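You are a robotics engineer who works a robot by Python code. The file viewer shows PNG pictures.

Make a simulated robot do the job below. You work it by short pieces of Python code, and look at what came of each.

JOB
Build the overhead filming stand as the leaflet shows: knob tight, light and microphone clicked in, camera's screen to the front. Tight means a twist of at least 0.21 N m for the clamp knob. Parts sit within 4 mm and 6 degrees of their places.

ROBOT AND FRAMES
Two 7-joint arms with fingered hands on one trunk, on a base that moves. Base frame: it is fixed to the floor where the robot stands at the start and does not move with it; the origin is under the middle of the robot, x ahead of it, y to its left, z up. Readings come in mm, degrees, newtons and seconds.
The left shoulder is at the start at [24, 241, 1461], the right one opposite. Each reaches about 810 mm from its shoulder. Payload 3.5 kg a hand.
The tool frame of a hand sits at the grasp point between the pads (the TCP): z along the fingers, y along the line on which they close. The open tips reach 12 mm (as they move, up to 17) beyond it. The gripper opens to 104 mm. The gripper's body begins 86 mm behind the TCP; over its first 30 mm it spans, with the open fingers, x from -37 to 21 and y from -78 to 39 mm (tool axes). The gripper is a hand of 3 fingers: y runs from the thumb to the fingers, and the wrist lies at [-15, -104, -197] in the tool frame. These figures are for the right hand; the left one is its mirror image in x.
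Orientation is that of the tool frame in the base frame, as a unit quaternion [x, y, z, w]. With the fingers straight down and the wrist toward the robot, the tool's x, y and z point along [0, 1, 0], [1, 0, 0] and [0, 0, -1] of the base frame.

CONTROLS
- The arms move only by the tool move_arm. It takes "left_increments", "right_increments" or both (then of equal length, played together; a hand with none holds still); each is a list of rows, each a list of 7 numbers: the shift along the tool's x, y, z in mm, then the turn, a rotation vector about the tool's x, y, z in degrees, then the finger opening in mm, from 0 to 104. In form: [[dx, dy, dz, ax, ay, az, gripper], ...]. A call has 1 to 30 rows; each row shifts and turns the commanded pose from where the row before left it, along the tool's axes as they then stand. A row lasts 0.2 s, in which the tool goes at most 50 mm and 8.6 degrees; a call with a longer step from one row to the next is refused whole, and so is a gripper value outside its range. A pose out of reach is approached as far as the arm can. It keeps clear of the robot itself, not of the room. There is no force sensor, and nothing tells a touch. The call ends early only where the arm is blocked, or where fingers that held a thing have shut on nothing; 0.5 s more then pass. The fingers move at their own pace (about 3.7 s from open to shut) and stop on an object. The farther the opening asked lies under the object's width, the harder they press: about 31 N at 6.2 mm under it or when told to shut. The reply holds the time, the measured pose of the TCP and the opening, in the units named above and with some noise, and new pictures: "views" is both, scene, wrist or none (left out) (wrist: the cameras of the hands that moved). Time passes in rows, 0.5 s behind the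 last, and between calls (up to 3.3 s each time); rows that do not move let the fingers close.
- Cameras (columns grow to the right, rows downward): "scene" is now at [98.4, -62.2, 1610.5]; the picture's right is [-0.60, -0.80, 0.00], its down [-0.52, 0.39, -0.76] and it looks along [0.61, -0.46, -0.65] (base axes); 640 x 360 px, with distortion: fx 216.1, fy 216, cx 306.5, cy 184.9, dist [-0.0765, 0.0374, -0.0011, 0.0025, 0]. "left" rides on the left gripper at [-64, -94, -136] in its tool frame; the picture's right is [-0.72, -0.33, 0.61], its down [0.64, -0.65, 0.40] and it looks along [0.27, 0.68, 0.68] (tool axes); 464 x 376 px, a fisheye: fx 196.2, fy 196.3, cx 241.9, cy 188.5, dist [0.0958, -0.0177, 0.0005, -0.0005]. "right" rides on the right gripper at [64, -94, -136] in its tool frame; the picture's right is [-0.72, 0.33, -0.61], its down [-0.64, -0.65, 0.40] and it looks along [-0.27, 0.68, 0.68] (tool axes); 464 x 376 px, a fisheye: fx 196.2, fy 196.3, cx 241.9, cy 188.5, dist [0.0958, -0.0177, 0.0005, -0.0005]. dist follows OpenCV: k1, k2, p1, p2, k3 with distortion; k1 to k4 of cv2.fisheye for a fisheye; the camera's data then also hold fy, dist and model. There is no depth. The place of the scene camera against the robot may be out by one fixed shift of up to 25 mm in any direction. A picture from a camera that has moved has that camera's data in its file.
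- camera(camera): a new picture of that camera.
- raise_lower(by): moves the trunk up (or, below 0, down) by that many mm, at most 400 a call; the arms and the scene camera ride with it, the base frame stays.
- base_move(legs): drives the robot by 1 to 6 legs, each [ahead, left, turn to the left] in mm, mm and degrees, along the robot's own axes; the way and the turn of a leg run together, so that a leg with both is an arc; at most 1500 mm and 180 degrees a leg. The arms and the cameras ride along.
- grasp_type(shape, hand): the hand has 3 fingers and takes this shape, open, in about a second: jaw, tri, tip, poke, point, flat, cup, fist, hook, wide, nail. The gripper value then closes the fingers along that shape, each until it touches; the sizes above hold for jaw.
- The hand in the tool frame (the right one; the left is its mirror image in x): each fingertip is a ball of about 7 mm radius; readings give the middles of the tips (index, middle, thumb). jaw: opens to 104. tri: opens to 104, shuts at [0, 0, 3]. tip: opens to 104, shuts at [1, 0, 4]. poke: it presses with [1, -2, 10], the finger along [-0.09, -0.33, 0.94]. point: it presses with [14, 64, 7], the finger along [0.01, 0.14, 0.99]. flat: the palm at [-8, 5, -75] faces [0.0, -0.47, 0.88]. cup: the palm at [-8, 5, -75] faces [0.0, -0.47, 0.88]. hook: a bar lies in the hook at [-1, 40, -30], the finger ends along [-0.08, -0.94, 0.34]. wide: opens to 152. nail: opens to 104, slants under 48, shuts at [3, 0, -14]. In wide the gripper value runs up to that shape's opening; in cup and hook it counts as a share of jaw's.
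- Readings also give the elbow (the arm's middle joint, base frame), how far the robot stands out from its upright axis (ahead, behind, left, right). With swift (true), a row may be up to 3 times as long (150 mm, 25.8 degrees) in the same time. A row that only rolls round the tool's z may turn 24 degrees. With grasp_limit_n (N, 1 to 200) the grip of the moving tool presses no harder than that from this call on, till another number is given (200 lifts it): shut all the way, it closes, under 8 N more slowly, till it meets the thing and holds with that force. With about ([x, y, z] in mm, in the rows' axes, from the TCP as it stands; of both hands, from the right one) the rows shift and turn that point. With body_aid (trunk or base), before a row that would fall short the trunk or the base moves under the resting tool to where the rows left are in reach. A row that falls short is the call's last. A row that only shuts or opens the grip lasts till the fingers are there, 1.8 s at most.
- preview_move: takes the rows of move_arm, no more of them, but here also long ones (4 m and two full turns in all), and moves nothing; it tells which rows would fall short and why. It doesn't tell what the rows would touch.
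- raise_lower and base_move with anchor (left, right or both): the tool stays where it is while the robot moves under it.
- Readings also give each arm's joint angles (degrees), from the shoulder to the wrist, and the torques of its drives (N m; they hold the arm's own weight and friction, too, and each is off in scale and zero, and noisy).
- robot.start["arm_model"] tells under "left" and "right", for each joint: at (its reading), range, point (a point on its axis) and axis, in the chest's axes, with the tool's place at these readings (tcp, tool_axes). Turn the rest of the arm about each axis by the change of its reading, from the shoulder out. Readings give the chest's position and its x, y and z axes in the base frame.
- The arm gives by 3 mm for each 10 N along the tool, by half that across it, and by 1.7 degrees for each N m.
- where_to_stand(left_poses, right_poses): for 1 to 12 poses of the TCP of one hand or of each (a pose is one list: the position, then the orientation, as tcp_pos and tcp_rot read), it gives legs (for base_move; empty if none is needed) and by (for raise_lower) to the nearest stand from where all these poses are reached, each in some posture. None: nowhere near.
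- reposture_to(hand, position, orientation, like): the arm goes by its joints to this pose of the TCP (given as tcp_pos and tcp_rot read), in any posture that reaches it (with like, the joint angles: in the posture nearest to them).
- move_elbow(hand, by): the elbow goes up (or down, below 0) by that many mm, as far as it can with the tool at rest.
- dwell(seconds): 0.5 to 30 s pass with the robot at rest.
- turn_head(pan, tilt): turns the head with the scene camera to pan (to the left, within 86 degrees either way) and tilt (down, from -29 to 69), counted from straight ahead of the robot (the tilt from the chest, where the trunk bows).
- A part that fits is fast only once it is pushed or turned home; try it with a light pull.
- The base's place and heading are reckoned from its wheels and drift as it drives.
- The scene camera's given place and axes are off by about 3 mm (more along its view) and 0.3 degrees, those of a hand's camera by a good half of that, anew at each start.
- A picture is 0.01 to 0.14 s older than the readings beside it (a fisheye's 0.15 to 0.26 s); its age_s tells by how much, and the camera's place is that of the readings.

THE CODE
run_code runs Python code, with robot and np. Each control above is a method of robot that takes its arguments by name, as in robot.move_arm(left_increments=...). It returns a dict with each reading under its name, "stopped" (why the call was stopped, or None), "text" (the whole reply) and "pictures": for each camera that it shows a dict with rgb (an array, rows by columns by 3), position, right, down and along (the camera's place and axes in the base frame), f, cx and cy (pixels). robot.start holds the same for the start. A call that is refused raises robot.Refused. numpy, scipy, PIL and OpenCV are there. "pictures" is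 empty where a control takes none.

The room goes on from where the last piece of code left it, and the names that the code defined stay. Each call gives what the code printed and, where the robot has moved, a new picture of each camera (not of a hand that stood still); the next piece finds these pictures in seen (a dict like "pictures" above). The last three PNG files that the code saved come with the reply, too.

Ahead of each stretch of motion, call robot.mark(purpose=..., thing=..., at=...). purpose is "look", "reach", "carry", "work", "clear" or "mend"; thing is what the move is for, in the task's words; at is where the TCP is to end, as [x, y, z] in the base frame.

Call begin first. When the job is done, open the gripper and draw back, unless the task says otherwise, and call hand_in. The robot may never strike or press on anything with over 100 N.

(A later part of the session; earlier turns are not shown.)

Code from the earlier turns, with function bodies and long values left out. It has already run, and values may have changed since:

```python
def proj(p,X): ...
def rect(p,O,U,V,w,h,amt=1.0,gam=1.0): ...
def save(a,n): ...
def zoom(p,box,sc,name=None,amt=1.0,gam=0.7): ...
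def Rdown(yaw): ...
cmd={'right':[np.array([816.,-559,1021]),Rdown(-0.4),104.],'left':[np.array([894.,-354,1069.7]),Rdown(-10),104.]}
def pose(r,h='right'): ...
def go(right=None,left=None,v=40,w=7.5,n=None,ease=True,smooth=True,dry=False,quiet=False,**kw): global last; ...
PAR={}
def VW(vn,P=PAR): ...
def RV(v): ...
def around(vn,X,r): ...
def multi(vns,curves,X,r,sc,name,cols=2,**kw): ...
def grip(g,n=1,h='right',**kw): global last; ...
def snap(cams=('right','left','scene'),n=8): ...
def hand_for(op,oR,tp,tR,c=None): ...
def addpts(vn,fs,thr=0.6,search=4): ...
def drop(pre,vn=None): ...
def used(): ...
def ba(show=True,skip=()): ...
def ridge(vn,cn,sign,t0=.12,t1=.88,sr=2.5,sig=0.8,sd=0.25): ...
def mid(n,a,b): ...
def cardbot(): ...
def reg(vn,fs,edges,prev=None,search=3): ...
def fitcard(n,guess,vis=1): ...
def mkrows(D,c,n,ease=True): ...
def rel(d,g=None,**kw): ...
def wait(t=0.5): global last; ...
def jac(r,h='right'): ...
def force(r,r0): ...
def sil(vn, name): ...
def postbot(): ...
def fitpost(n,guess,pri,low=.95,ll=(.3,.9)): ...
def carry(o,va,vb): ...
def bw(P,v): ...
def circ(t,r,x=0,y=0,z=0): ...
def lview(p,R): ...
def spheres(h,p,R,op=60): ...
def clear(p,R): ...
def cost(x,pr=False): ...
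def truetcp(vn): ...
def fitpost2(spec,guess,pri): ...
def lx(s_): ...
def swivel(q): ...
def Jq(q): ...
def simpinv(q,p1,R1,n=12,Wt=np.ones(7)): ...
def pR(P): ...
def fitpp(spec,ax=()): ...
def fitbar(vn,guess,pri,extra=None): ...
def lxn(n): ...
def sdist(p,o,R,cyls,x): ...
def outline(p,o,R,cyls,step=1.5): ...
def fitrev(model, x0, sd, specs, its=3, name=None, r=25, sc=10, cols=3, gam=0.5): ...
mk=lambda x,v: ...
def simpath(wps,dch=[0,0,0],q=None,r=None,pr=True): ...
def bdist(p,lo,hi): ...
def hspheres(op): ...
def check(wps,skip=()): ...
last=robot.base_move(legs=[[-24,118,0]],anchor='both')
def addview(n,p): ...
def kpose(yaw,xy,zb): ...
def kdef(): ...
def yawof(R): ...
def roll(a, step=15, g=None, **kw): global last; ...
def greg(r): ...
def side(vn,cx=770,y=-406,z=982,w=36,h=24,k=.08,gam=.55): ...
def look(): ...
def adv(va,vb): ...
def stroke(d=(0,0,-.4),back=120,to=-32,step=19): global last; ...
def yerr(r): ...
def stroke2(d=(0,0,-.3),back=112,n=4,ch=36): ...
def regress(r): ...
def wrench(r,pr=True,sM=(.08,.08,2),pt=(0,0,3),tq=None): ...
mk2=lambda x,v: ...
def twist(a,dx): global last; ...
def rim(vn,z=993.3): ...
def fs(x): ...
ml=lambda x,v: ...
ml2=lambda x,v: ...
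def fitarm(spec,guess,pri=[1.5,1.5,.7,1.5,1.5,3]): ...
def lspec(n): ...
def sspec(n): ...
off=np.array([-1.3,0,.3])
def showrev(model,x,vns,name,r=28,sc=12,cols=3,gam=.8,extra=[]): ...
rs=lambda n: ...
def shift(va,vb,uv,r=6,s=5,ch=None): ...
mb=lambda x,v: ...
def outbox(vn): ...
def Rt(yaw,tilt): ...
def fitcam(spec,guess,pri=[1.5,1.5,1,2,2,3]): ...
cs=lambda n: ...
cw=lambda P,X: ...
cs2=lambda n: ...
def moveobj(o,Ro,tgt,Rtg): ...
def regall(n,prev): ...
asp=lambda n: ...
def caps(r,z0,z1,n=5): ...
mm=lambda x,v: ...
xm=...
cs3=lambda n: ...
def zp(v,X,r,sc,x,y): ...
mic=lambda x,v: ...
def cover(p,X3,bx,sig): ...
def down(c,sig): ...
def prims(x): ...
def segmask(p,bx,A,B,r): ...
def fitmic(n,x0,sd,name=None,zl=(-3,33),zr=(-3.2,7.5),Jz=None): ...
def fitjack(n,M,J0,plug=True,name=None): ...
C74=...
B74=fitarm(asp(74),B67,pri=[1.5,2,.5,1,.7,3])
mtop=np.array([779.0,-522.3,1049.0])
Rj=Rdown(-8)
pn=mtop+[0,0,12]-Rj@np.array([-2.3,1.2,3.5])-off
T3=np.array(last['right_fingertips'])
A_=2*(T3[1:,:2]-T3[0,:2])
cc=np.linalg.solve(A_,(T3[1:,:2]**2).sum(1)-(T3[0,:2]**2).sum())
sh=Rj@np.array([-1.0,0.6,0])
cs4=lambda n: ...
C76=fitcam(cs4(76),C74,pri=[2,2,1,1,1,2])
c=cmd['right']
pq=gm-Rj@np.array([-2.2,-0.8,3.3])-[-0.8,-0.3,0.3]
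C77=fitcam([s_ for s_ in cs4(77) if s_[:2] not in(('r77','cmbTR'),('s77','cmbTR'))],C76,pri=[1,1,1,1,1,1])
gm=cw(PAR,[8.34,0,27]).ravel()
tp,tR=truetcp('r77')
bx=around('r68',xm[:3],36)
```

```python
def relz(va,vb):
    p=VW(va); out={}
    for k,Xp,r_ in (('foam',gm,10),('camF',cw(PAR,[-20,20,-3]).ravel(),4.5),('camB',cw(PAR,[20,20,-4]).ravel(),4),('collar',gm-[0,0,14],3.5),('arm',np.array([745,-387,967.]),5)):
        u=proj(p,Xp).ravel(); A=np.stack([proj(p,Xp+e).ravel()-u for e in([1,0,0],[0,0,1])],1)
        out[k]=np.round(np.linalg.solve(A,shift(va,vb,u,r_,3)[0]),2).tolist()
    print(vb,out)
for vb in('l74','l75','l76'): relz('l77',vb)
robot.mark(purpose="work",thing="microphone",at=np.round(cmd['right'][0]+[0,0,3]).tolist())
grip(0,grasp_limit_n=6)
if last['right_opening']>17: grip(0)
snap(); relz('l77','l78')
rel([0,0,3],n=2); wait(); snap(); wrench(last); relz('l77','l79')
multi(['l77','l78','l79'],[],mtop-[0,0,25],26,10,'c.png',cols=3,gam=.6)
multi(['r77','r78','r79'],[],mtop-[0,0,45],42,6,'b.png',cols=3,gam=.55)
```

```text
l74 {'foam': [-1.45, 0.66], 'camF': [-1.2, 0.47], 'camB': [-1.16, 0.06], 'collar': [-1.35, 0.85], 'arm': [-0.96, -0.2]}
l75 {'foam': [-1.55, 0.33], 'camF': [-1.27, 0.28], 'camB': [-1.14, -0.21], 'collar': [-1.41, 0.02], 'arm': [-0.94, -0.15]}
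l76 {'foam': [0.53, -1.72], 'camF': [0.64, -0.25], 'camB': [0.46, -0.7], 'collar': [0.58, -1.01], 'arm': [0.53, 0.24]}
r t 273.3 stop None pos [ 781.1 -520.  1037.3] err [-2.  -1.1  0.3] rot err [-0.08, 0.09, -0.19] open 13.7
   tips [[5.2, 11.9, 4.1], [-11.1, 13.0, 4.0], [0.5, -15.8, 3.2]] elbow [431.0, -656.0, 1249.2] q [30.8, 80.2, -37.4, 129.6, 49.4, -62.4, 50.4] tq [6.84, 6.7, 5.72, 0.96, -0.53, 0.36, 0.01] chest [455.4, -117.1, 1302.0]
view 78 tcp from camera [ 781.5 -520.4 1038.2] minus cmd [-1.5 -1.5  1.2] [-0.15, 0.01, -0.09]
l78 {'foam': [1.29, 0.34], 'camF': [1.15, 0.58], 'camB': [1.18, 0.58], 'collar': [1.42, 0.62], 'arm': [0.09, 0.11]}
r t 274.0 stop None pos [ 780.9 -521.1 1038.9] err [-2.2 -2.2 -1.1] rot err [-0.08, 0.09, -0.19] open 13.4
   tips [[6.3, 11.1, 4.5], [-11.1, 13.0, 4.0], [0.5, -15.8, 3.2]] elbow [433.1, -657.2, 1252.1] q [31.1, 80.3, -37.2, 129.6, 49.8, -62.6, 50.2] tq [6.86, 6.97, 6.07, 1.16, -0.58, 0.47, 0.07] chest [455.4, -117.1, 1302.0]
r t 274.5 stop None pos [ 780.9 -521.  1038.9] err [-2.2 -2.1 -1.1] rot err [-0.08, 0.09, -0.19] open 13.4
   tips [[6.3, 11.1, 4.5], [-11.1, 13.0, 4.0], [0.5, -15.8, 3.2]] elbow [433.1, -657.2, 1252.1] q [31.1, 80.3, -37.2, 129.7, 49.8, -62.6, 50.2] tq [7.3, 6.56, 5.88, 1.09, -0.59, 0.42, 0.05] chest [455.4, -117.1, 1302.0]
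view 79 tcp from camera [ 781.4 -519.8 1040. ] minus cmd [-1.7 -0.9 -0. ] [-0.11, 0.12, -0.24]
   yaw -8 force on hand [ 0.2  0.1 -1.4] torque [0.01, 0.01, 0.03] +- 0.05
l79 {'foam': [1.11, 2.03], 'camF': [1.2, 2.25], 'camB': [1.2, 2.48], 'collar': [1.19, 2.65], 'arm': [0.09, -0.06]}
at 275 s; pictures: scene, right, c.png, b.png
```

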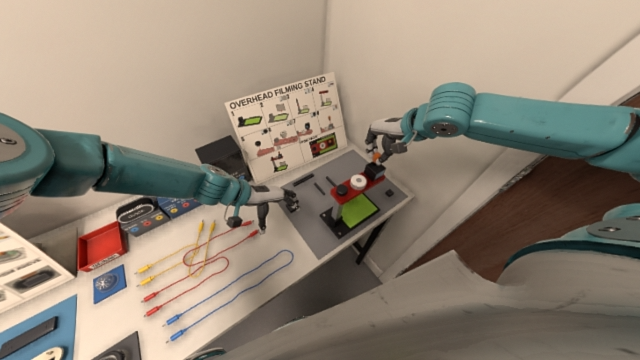

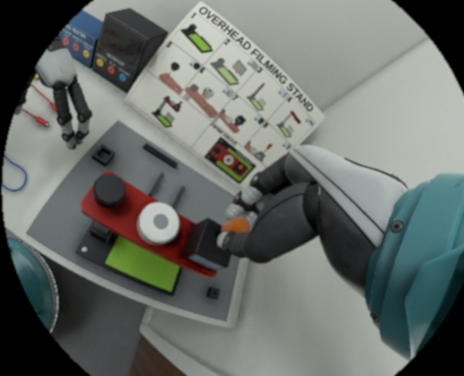

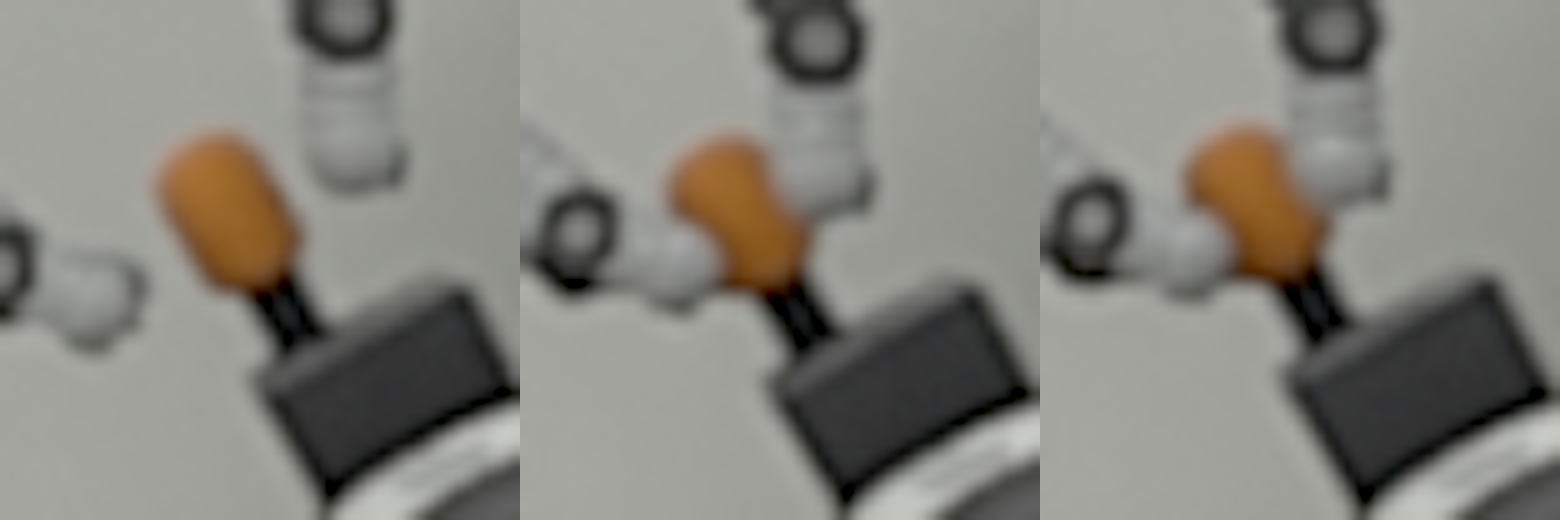

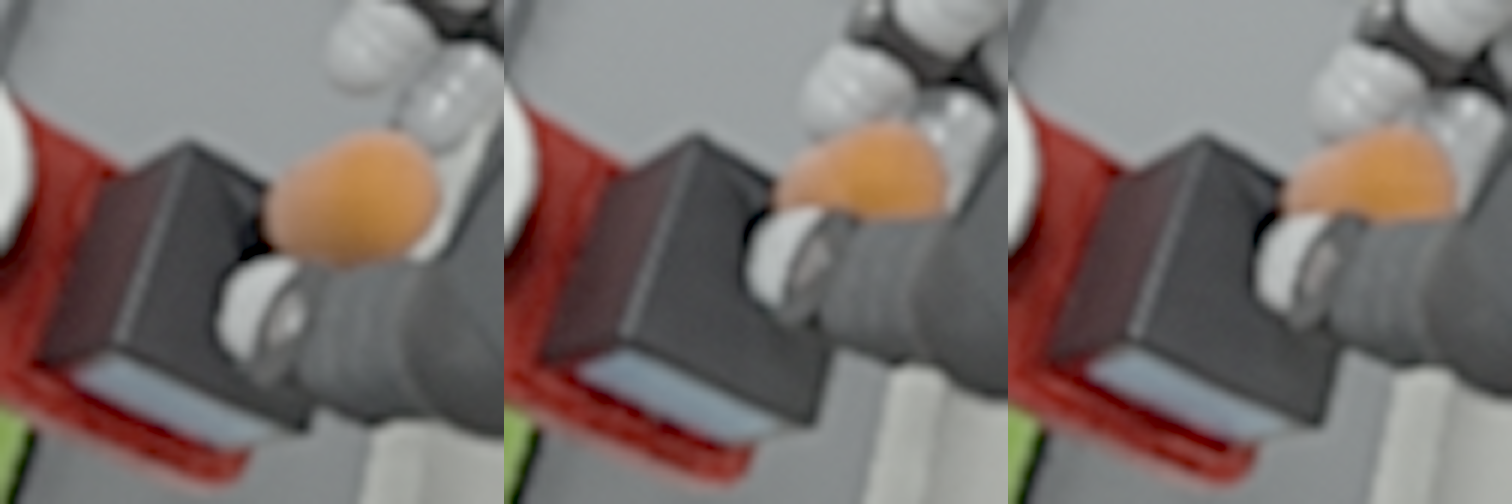

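```python
rel([0,0,-3.8],n=2); wrench(last)
c=cmd['right']; pe=np.array([775.,-500,1125])
robot.mark(purpose="clear",thing="microphone",at=pe.tolist())
grip(38)
w5=[(c[0]+[0,0,35],Rj,44),(pe,Rj,56)]
simpath([('a',w[0],w[1]) for w in w5])
go(right=w5,v=30); wait(); snap(); relz('l77','l80'); regall(80,75)
C80=fitcam(cs4(80),C77,pri=[2,2,1.5,2,2,3])
B80=fitarm(asp(80),B74,pri=[1.5,2,.5,1,.7,3])
multi(['r80'],[],np.array([775,-470,930.]),85,6,'a.png',cols=1,gam=.6)
multi(['l80'],[],np.array([775,-450,930.]),95,5,'b.png',cols=1,gam=.6)
multi(['s80'],[],np.array([775,-480,910.]),55,9,'c.png',cols=1,gam=.6)
```

```text
r t 275.4 stop None pos [ 781.9 -519.8 1037.6] err [-1.2 -0.9  1.4] rot err [-0.08, 0.09, -0.19] open 13.4
   tips [[6.3, 11.1, 4.5], [-10.5, 11.4, 4.0], [0.5, -15.8, 3.2]] elbow [434.4, -656.9, 1246.2] q [30.8, 80.1, -37.4, 129.5, 49.3, -62.3, 50.4] tq [6.34, 6.28, 5.12, 0.65, -0.61, 0.2, 0.05] chest [455.3, -116.9, 1302.0]
   yaw -8 force on hand [-0.5  0.6  1.5] torque [0.02, 0.01, 0.08] +- 0.05
r t 276.8 stop None pos [ 781.7 -521.2 1036.3] err [-1.4 -2.3  0.1] rot err [-0.08, 0.09, -0.19] open 36.4
   tips [[5.9, 25.7, 4.0], [-11.1, 25.6, 3.8], [0.2, -26.7, 3.1]] elbow [434.4, -656.9, 1246.2] q [30.7, 80.1, -37.4, 129.5, 49.2, -62.3, 50.4] tq [6.94, 6.64, 5.47, 1.07, -0.47, 0.34, 0.03] chest [455.4, -117.1, 1302.0]
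   a [ 35.2  80.3 -34.6 130.5  55.4 -67.   48.1] elbow [ 434.3 -657.1 1256.3] sw 82.5
   a [ 43.4  78.3 -30.6 134.6  62.7 -78.4  48.8] elbow [ 446.5 -657.1 1258.7] sw 76.5
r t 278.2 stop None pos [ 771.8 -500.8 1124. ] err [-3.2 -0.8 -1. ] rot err [-0.08, 0.09, -0.19] open 54.7
   tips [[6.8, 35.0, 4.2], [-11.0, 34.5, 3.5], [-0.2, -35.9, 2.8]] elbow [442.6, -656.7, 1260.8] q [42.4, 79.3, -30.0, 135.2, 62.8, -78.0, 49.2] tq [7.35, 5.83, 5.4, 0.0, -0.4, 0.42, -0.03] chest [455.5, -117.1, 1301.9]
r t 278.7 stop None pos [ 771.8 -501.  1124. ] err [-3.2 -1.  -1. ] rot err [-0.08, 0.09, -0.19] open 54.7
   tips [[6.8, 35.0, 4.2], [-11.0, 34.5, 3.5], [-0.2, -35.9, 2.8]] elbow [442.6, -656.7, 1260.8] q [42.4, 79.3, -30.0, 135.1, 62.9, -77.9, 49.1] tq [6.83, 5.63, 5.27, 0.16, -0.53, 0.36, 0.02] chest [455.4, -117.1, 1302.0]
view 80 tcp from camera [ 772.3 -501.  1124.1] minus cmd [-2.7 -1.  -0.9] [-0.2, 0.12, -0.28]
l80 {'foam': [1.21, -0.28], 'camF': [1.26, 0.39], 'camB': [1.31, -0.47], 'collar': [1.27, -0.43], 'arm': [0.22, 0.13]}
r80 screwF [0.5 0.3] 0.11; r80 lring [0.2 0.3] 0.13; r80 lor [0.2 0.3] 0.35; 
rms 0.72 bad: {('r80', 'matL'): 0.4}
v_r80 [0.02, 1.06, 0.93, -0.04, -0.03, 0.2] +- [0.79, 0.88, 0.5, 0.1, 0.1, 0.05]
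rms 0.34 bad: {}

rms 0.39 bad: {}
v_l80 [1.09, 1.26, -0.27, 0.02, -0.07, 0.31] +- [0.86, 0.92, 1.18, 0.15, 0.14, 0.08]
rms 0.39 bad: {}

rms 0.25 bad: {}
v_s80 [-0.94, 1.34, 0.24, -0.03, 0.01, 0.11] +- [1.2, 1.23, 1.35, 0.1, 0.11, 0.09]
rms 0.28 bad: {}
true-cmd [-2.3  0.2  0.1]
rms 0.81 bad: {('r80', 'cmbTR'): 0.4}
rms 0.66 bad: {('r80', 'cmbTR'): 0.2}
cam [773.29, -521.28, 1006.95, -2.39, -0.55, 0.73] +- [0.17, 0.24, 0.36, 1.02, 0.89, 0.58]
rms 0.66 bad: {('r80', 'cmbTR'): 0.2}
bottom centre [ 773.6 -522.7  972.3]
rms 1.37 bad: {('r80', 'barTB'): -1.2, ('l80', 'barTL'): -0.3, ('l80', 'barTB'): -0.9, ('s80', 'barTB'): -1.1}
rms 1.22 bad: {('r80', 'barTB'): -1.2, ('l80', 'barTB'): -0.9}
bar [771.83, -406.79, 973.41, -0.75, 0.28, 0.82] +- [0.14, 0.17, 0.11, 0.3, 0.37, 0.15]
rms 1.22 bad: {('r80', 'barTB'): -1.2, ('l80', 'barTB'): -0.9}
h1 [[ 772.7 -464.9  974.2]] h2 [[ 773.5 -520.4  974.9]]
at 279 s; pictures: scene, right, a.png, b.png, c.png
```

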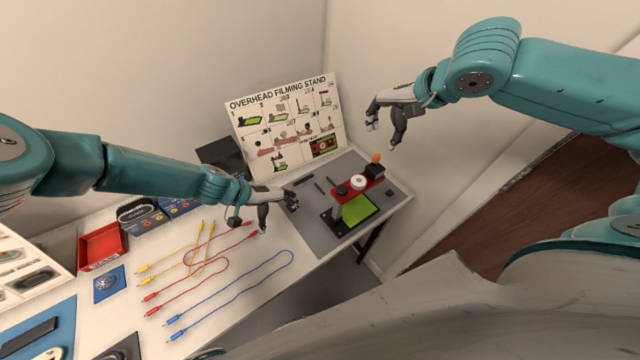

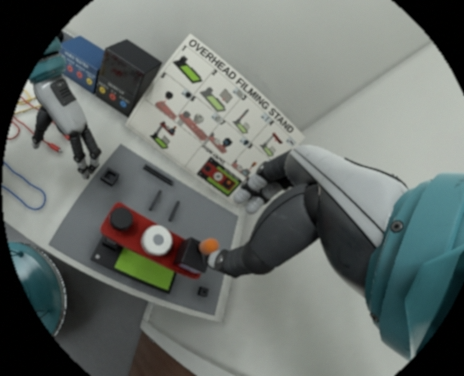

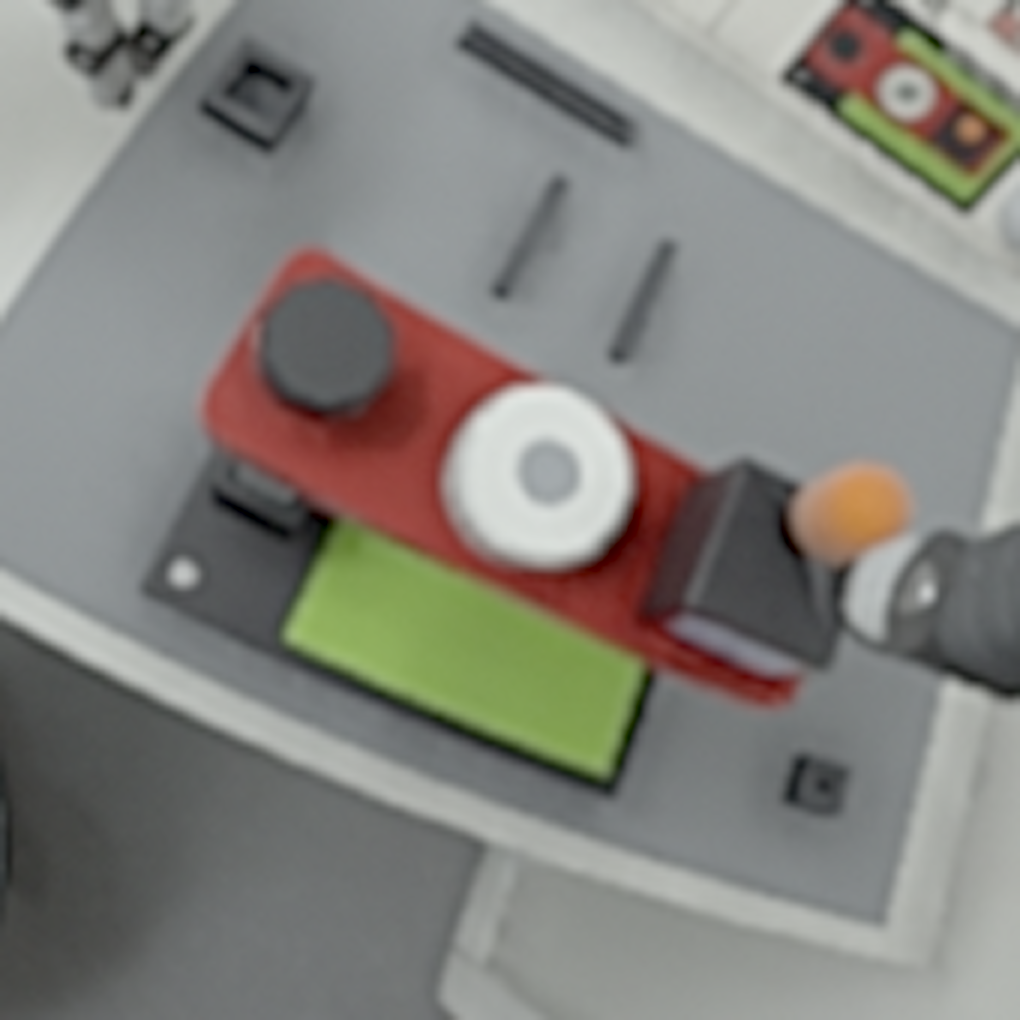

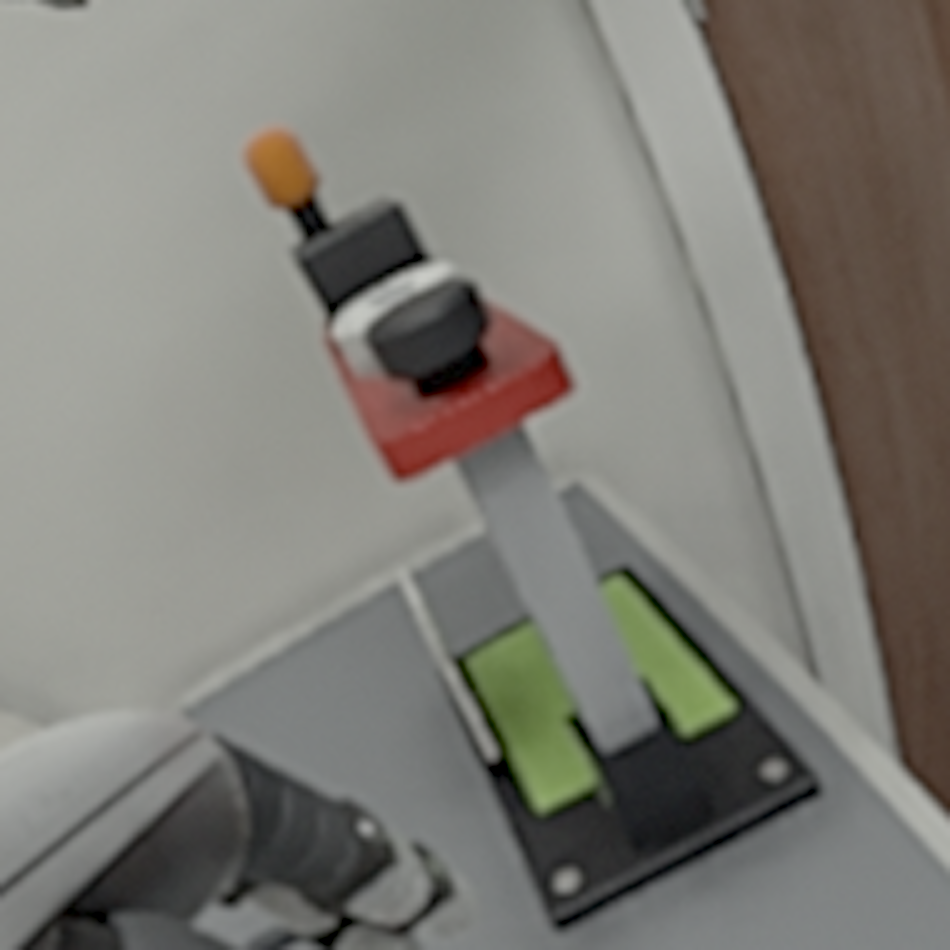

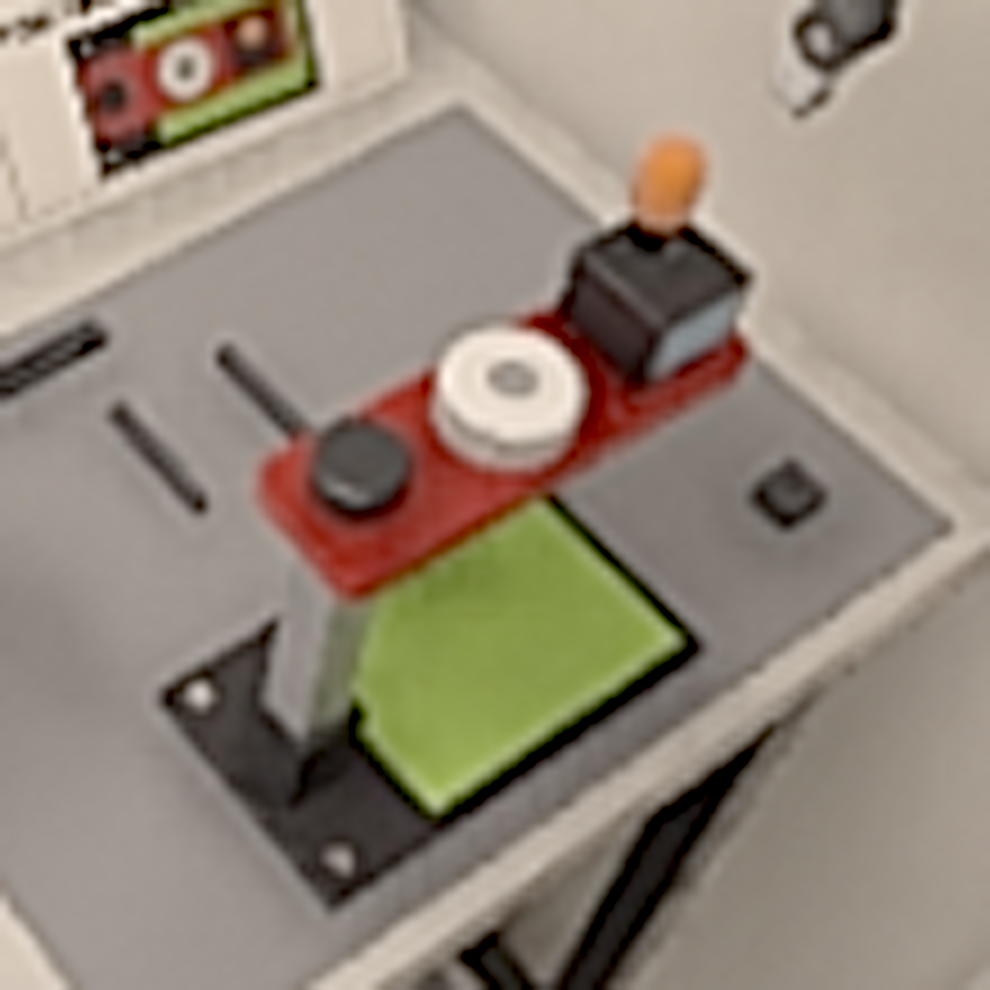

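```python
cl_=cmd['left']; cr=cmd['right']
wl=[(cl_[0]+[-10,55,70],cl_[1],104)]; wr=[(cr[0]+[0,5,45],cr[1],70)]
simpath([('a',wr[0][0],wr[0][1])])
robot.mark(purpose="clear",thing="overhead filming stand",at=np.round(wr[0][0]).tolist())
r_=go(right=wr,left=wl,v=25); wait(); snap()
multi(['l81'],[],np.array([775,-450,930.]),75,6,'b.png',cols=1,gam=.6)
multi(['s80','s81'],[],np.array([775,-480,910.]),52,7,'c.png',cols=2,gam=.6)
# knob's turn against the arm, right after tightening and now
t=[rect(VW(v),np.array([771-22,-407+22,993.]),np.array([0,-.11,0]),np.array([.11,0,0]),400,400,gam=.5) for v in('r50','r54','r67','r77')]
save(np.hstack(t),'a.png')
```

```text
a [ 51.8  74.1 -27.7 133.6  68.6 -88.5  47.2] elbow [ 468.2 -654.9 1256. ] sw 69.0
r t 280.1 stop None pos [ 772.6 -495.9 1170.1] err [-2.4 -0.9  0.1] rot err [-0.08, 0.09, -0.19] open 70.8
   tips [[5.7, 41.2, 3.4], [-10.9, 41.7, 2.7], [-0.3, -44.0, 3.0]] elbow [461.3, -655.9, 1261.8] q [53.7, 75.8, -29.9, 133.9, 69.5, -87.3, 47.8] tq [7.53, 4.06, 5.34, 0.05, -0.44, 0.3, 0.05] chest [456.5, -117.9, 1302.6]
l t 280.1 stop None pos [ 815.1 -192.7  978. ] err [-0.8 -2.2  1. ] rot err [0.1, 0.01, -0.18] open 103.8
   tips [[-6.1, 57.1, 3.1], [10.8, 59.3, 4.1], [0.2, -59.2, 1.0]] elbow [814.6, 99.5, 1372.2] q [112.2, 10.0, -145.1, 99.3, -153.7, -12.9, -90.9] tq [13.56, 0.16, 3.52, -1.75, 0.16, -0.22, -0.1] chest [456.5, -117.9, 1302.6]
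r t 280.6 stop None pos [ 772.8 -495.9 1170.1] err [-2.2 -0.9  0.1] rot err [-0.08, 0.09, -0.19] open 70.8
   tips [[5.7, 41.2, 3.4], [-10.9, 41.7, 2.7], [-0.3, -44.0, 3.0]] elbow [462.9, -654.4, 1261.2] q [53.7, 75.8, -29.9, 133.9, 69.5, -87.3, 47.8] tq [7.1, 4.24, 5.13, -0.05, -0.54, 0.37, 0.04] chest [456.4, -117.8, 1302.6]
view 81 tcp from camera [ 772.3 -496.  1171.4] minus cmd [-2.7 -1.   1.4] [-0.11, 0.08, -0.18]
at 281 s; pictures: scene, right, left, b.png, c.png, a.png
```

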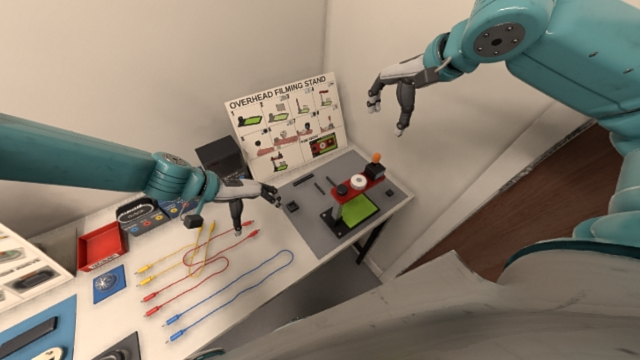

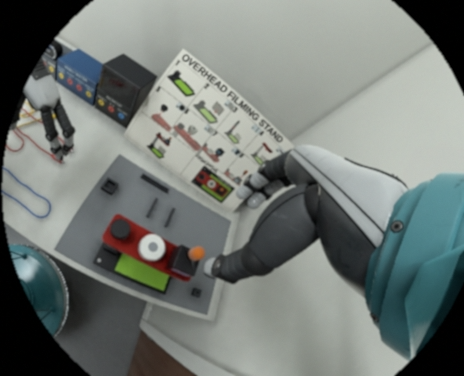

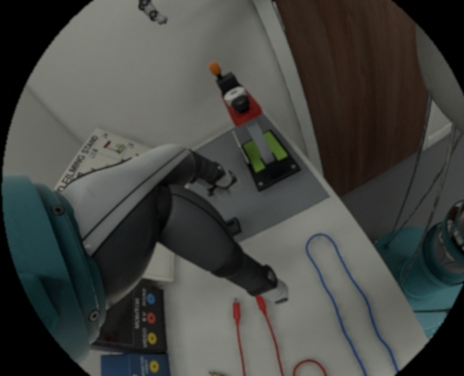

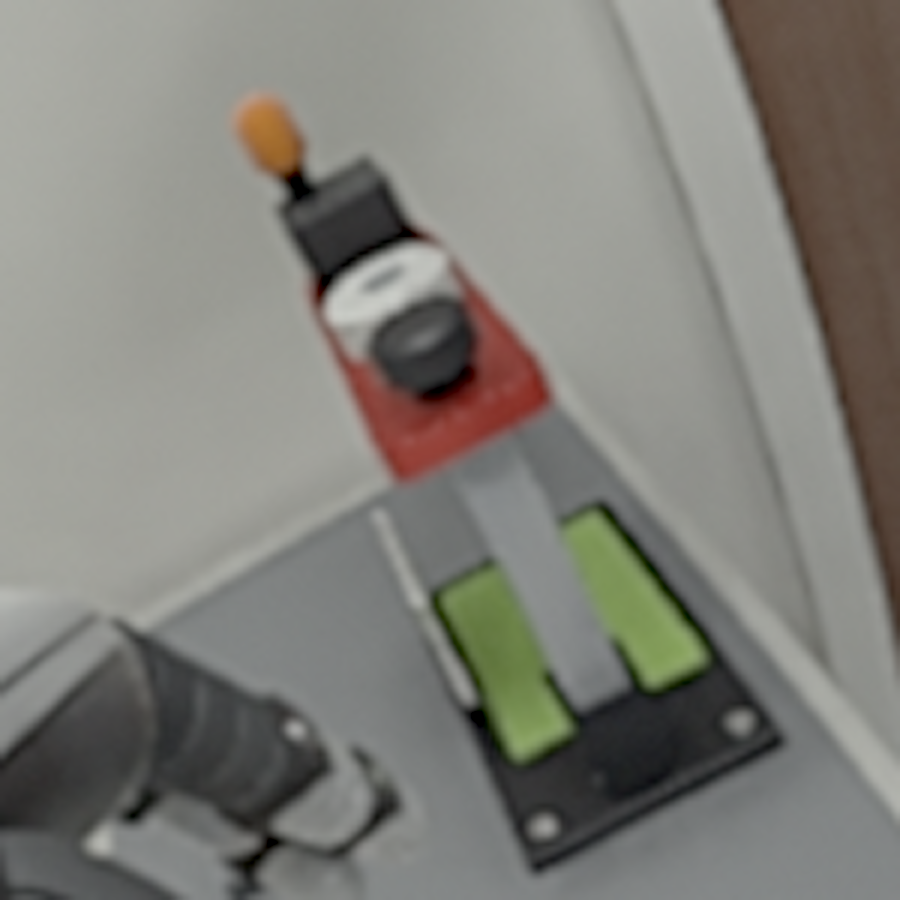

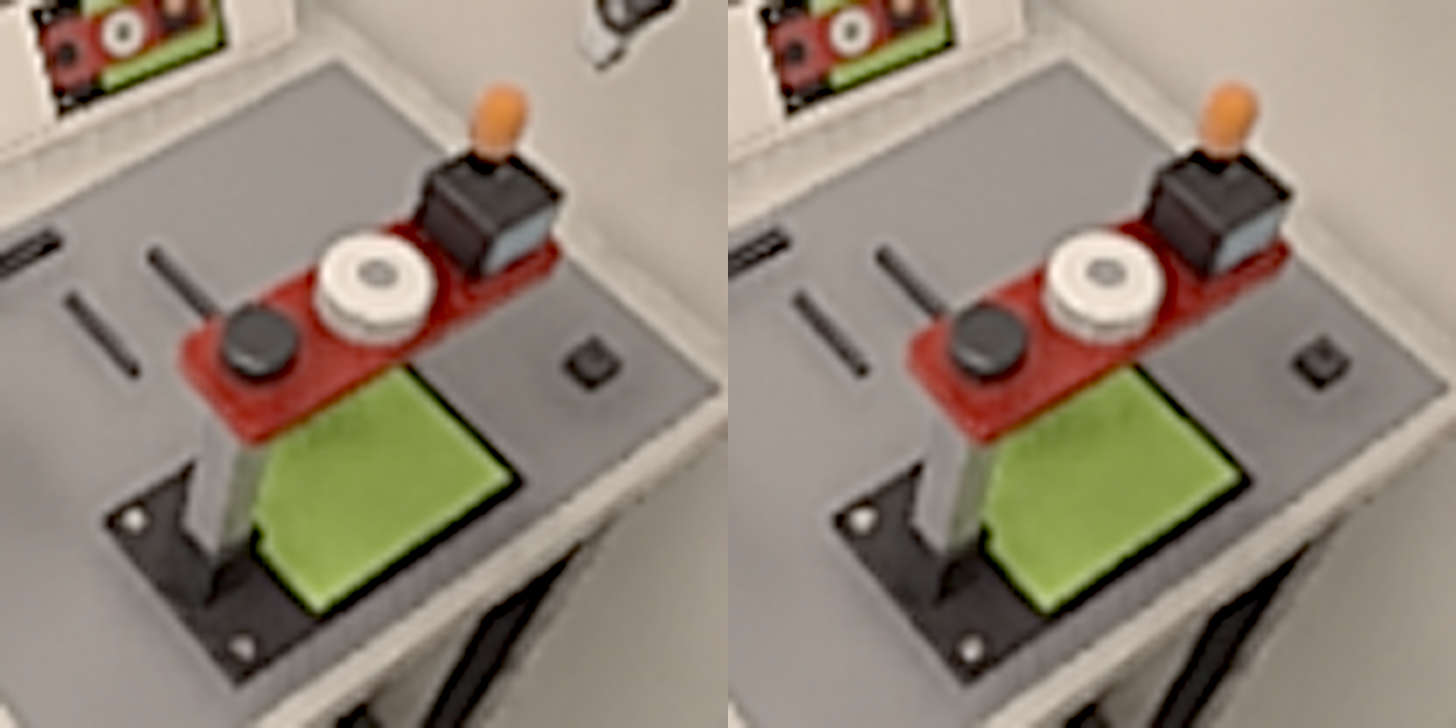

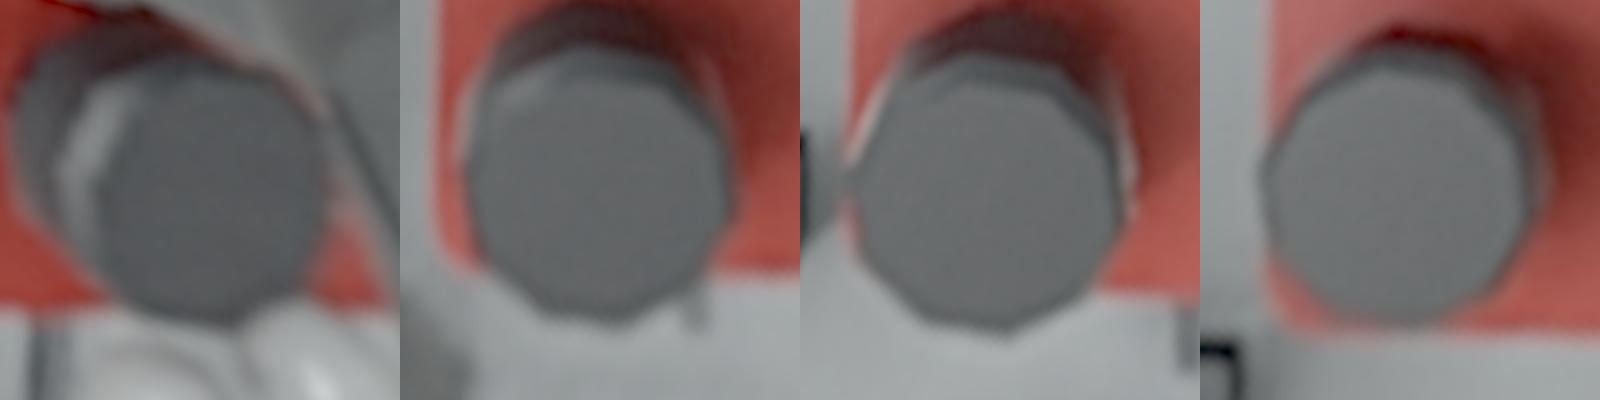

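Request:
hand_in()

```text
Handed in.
```

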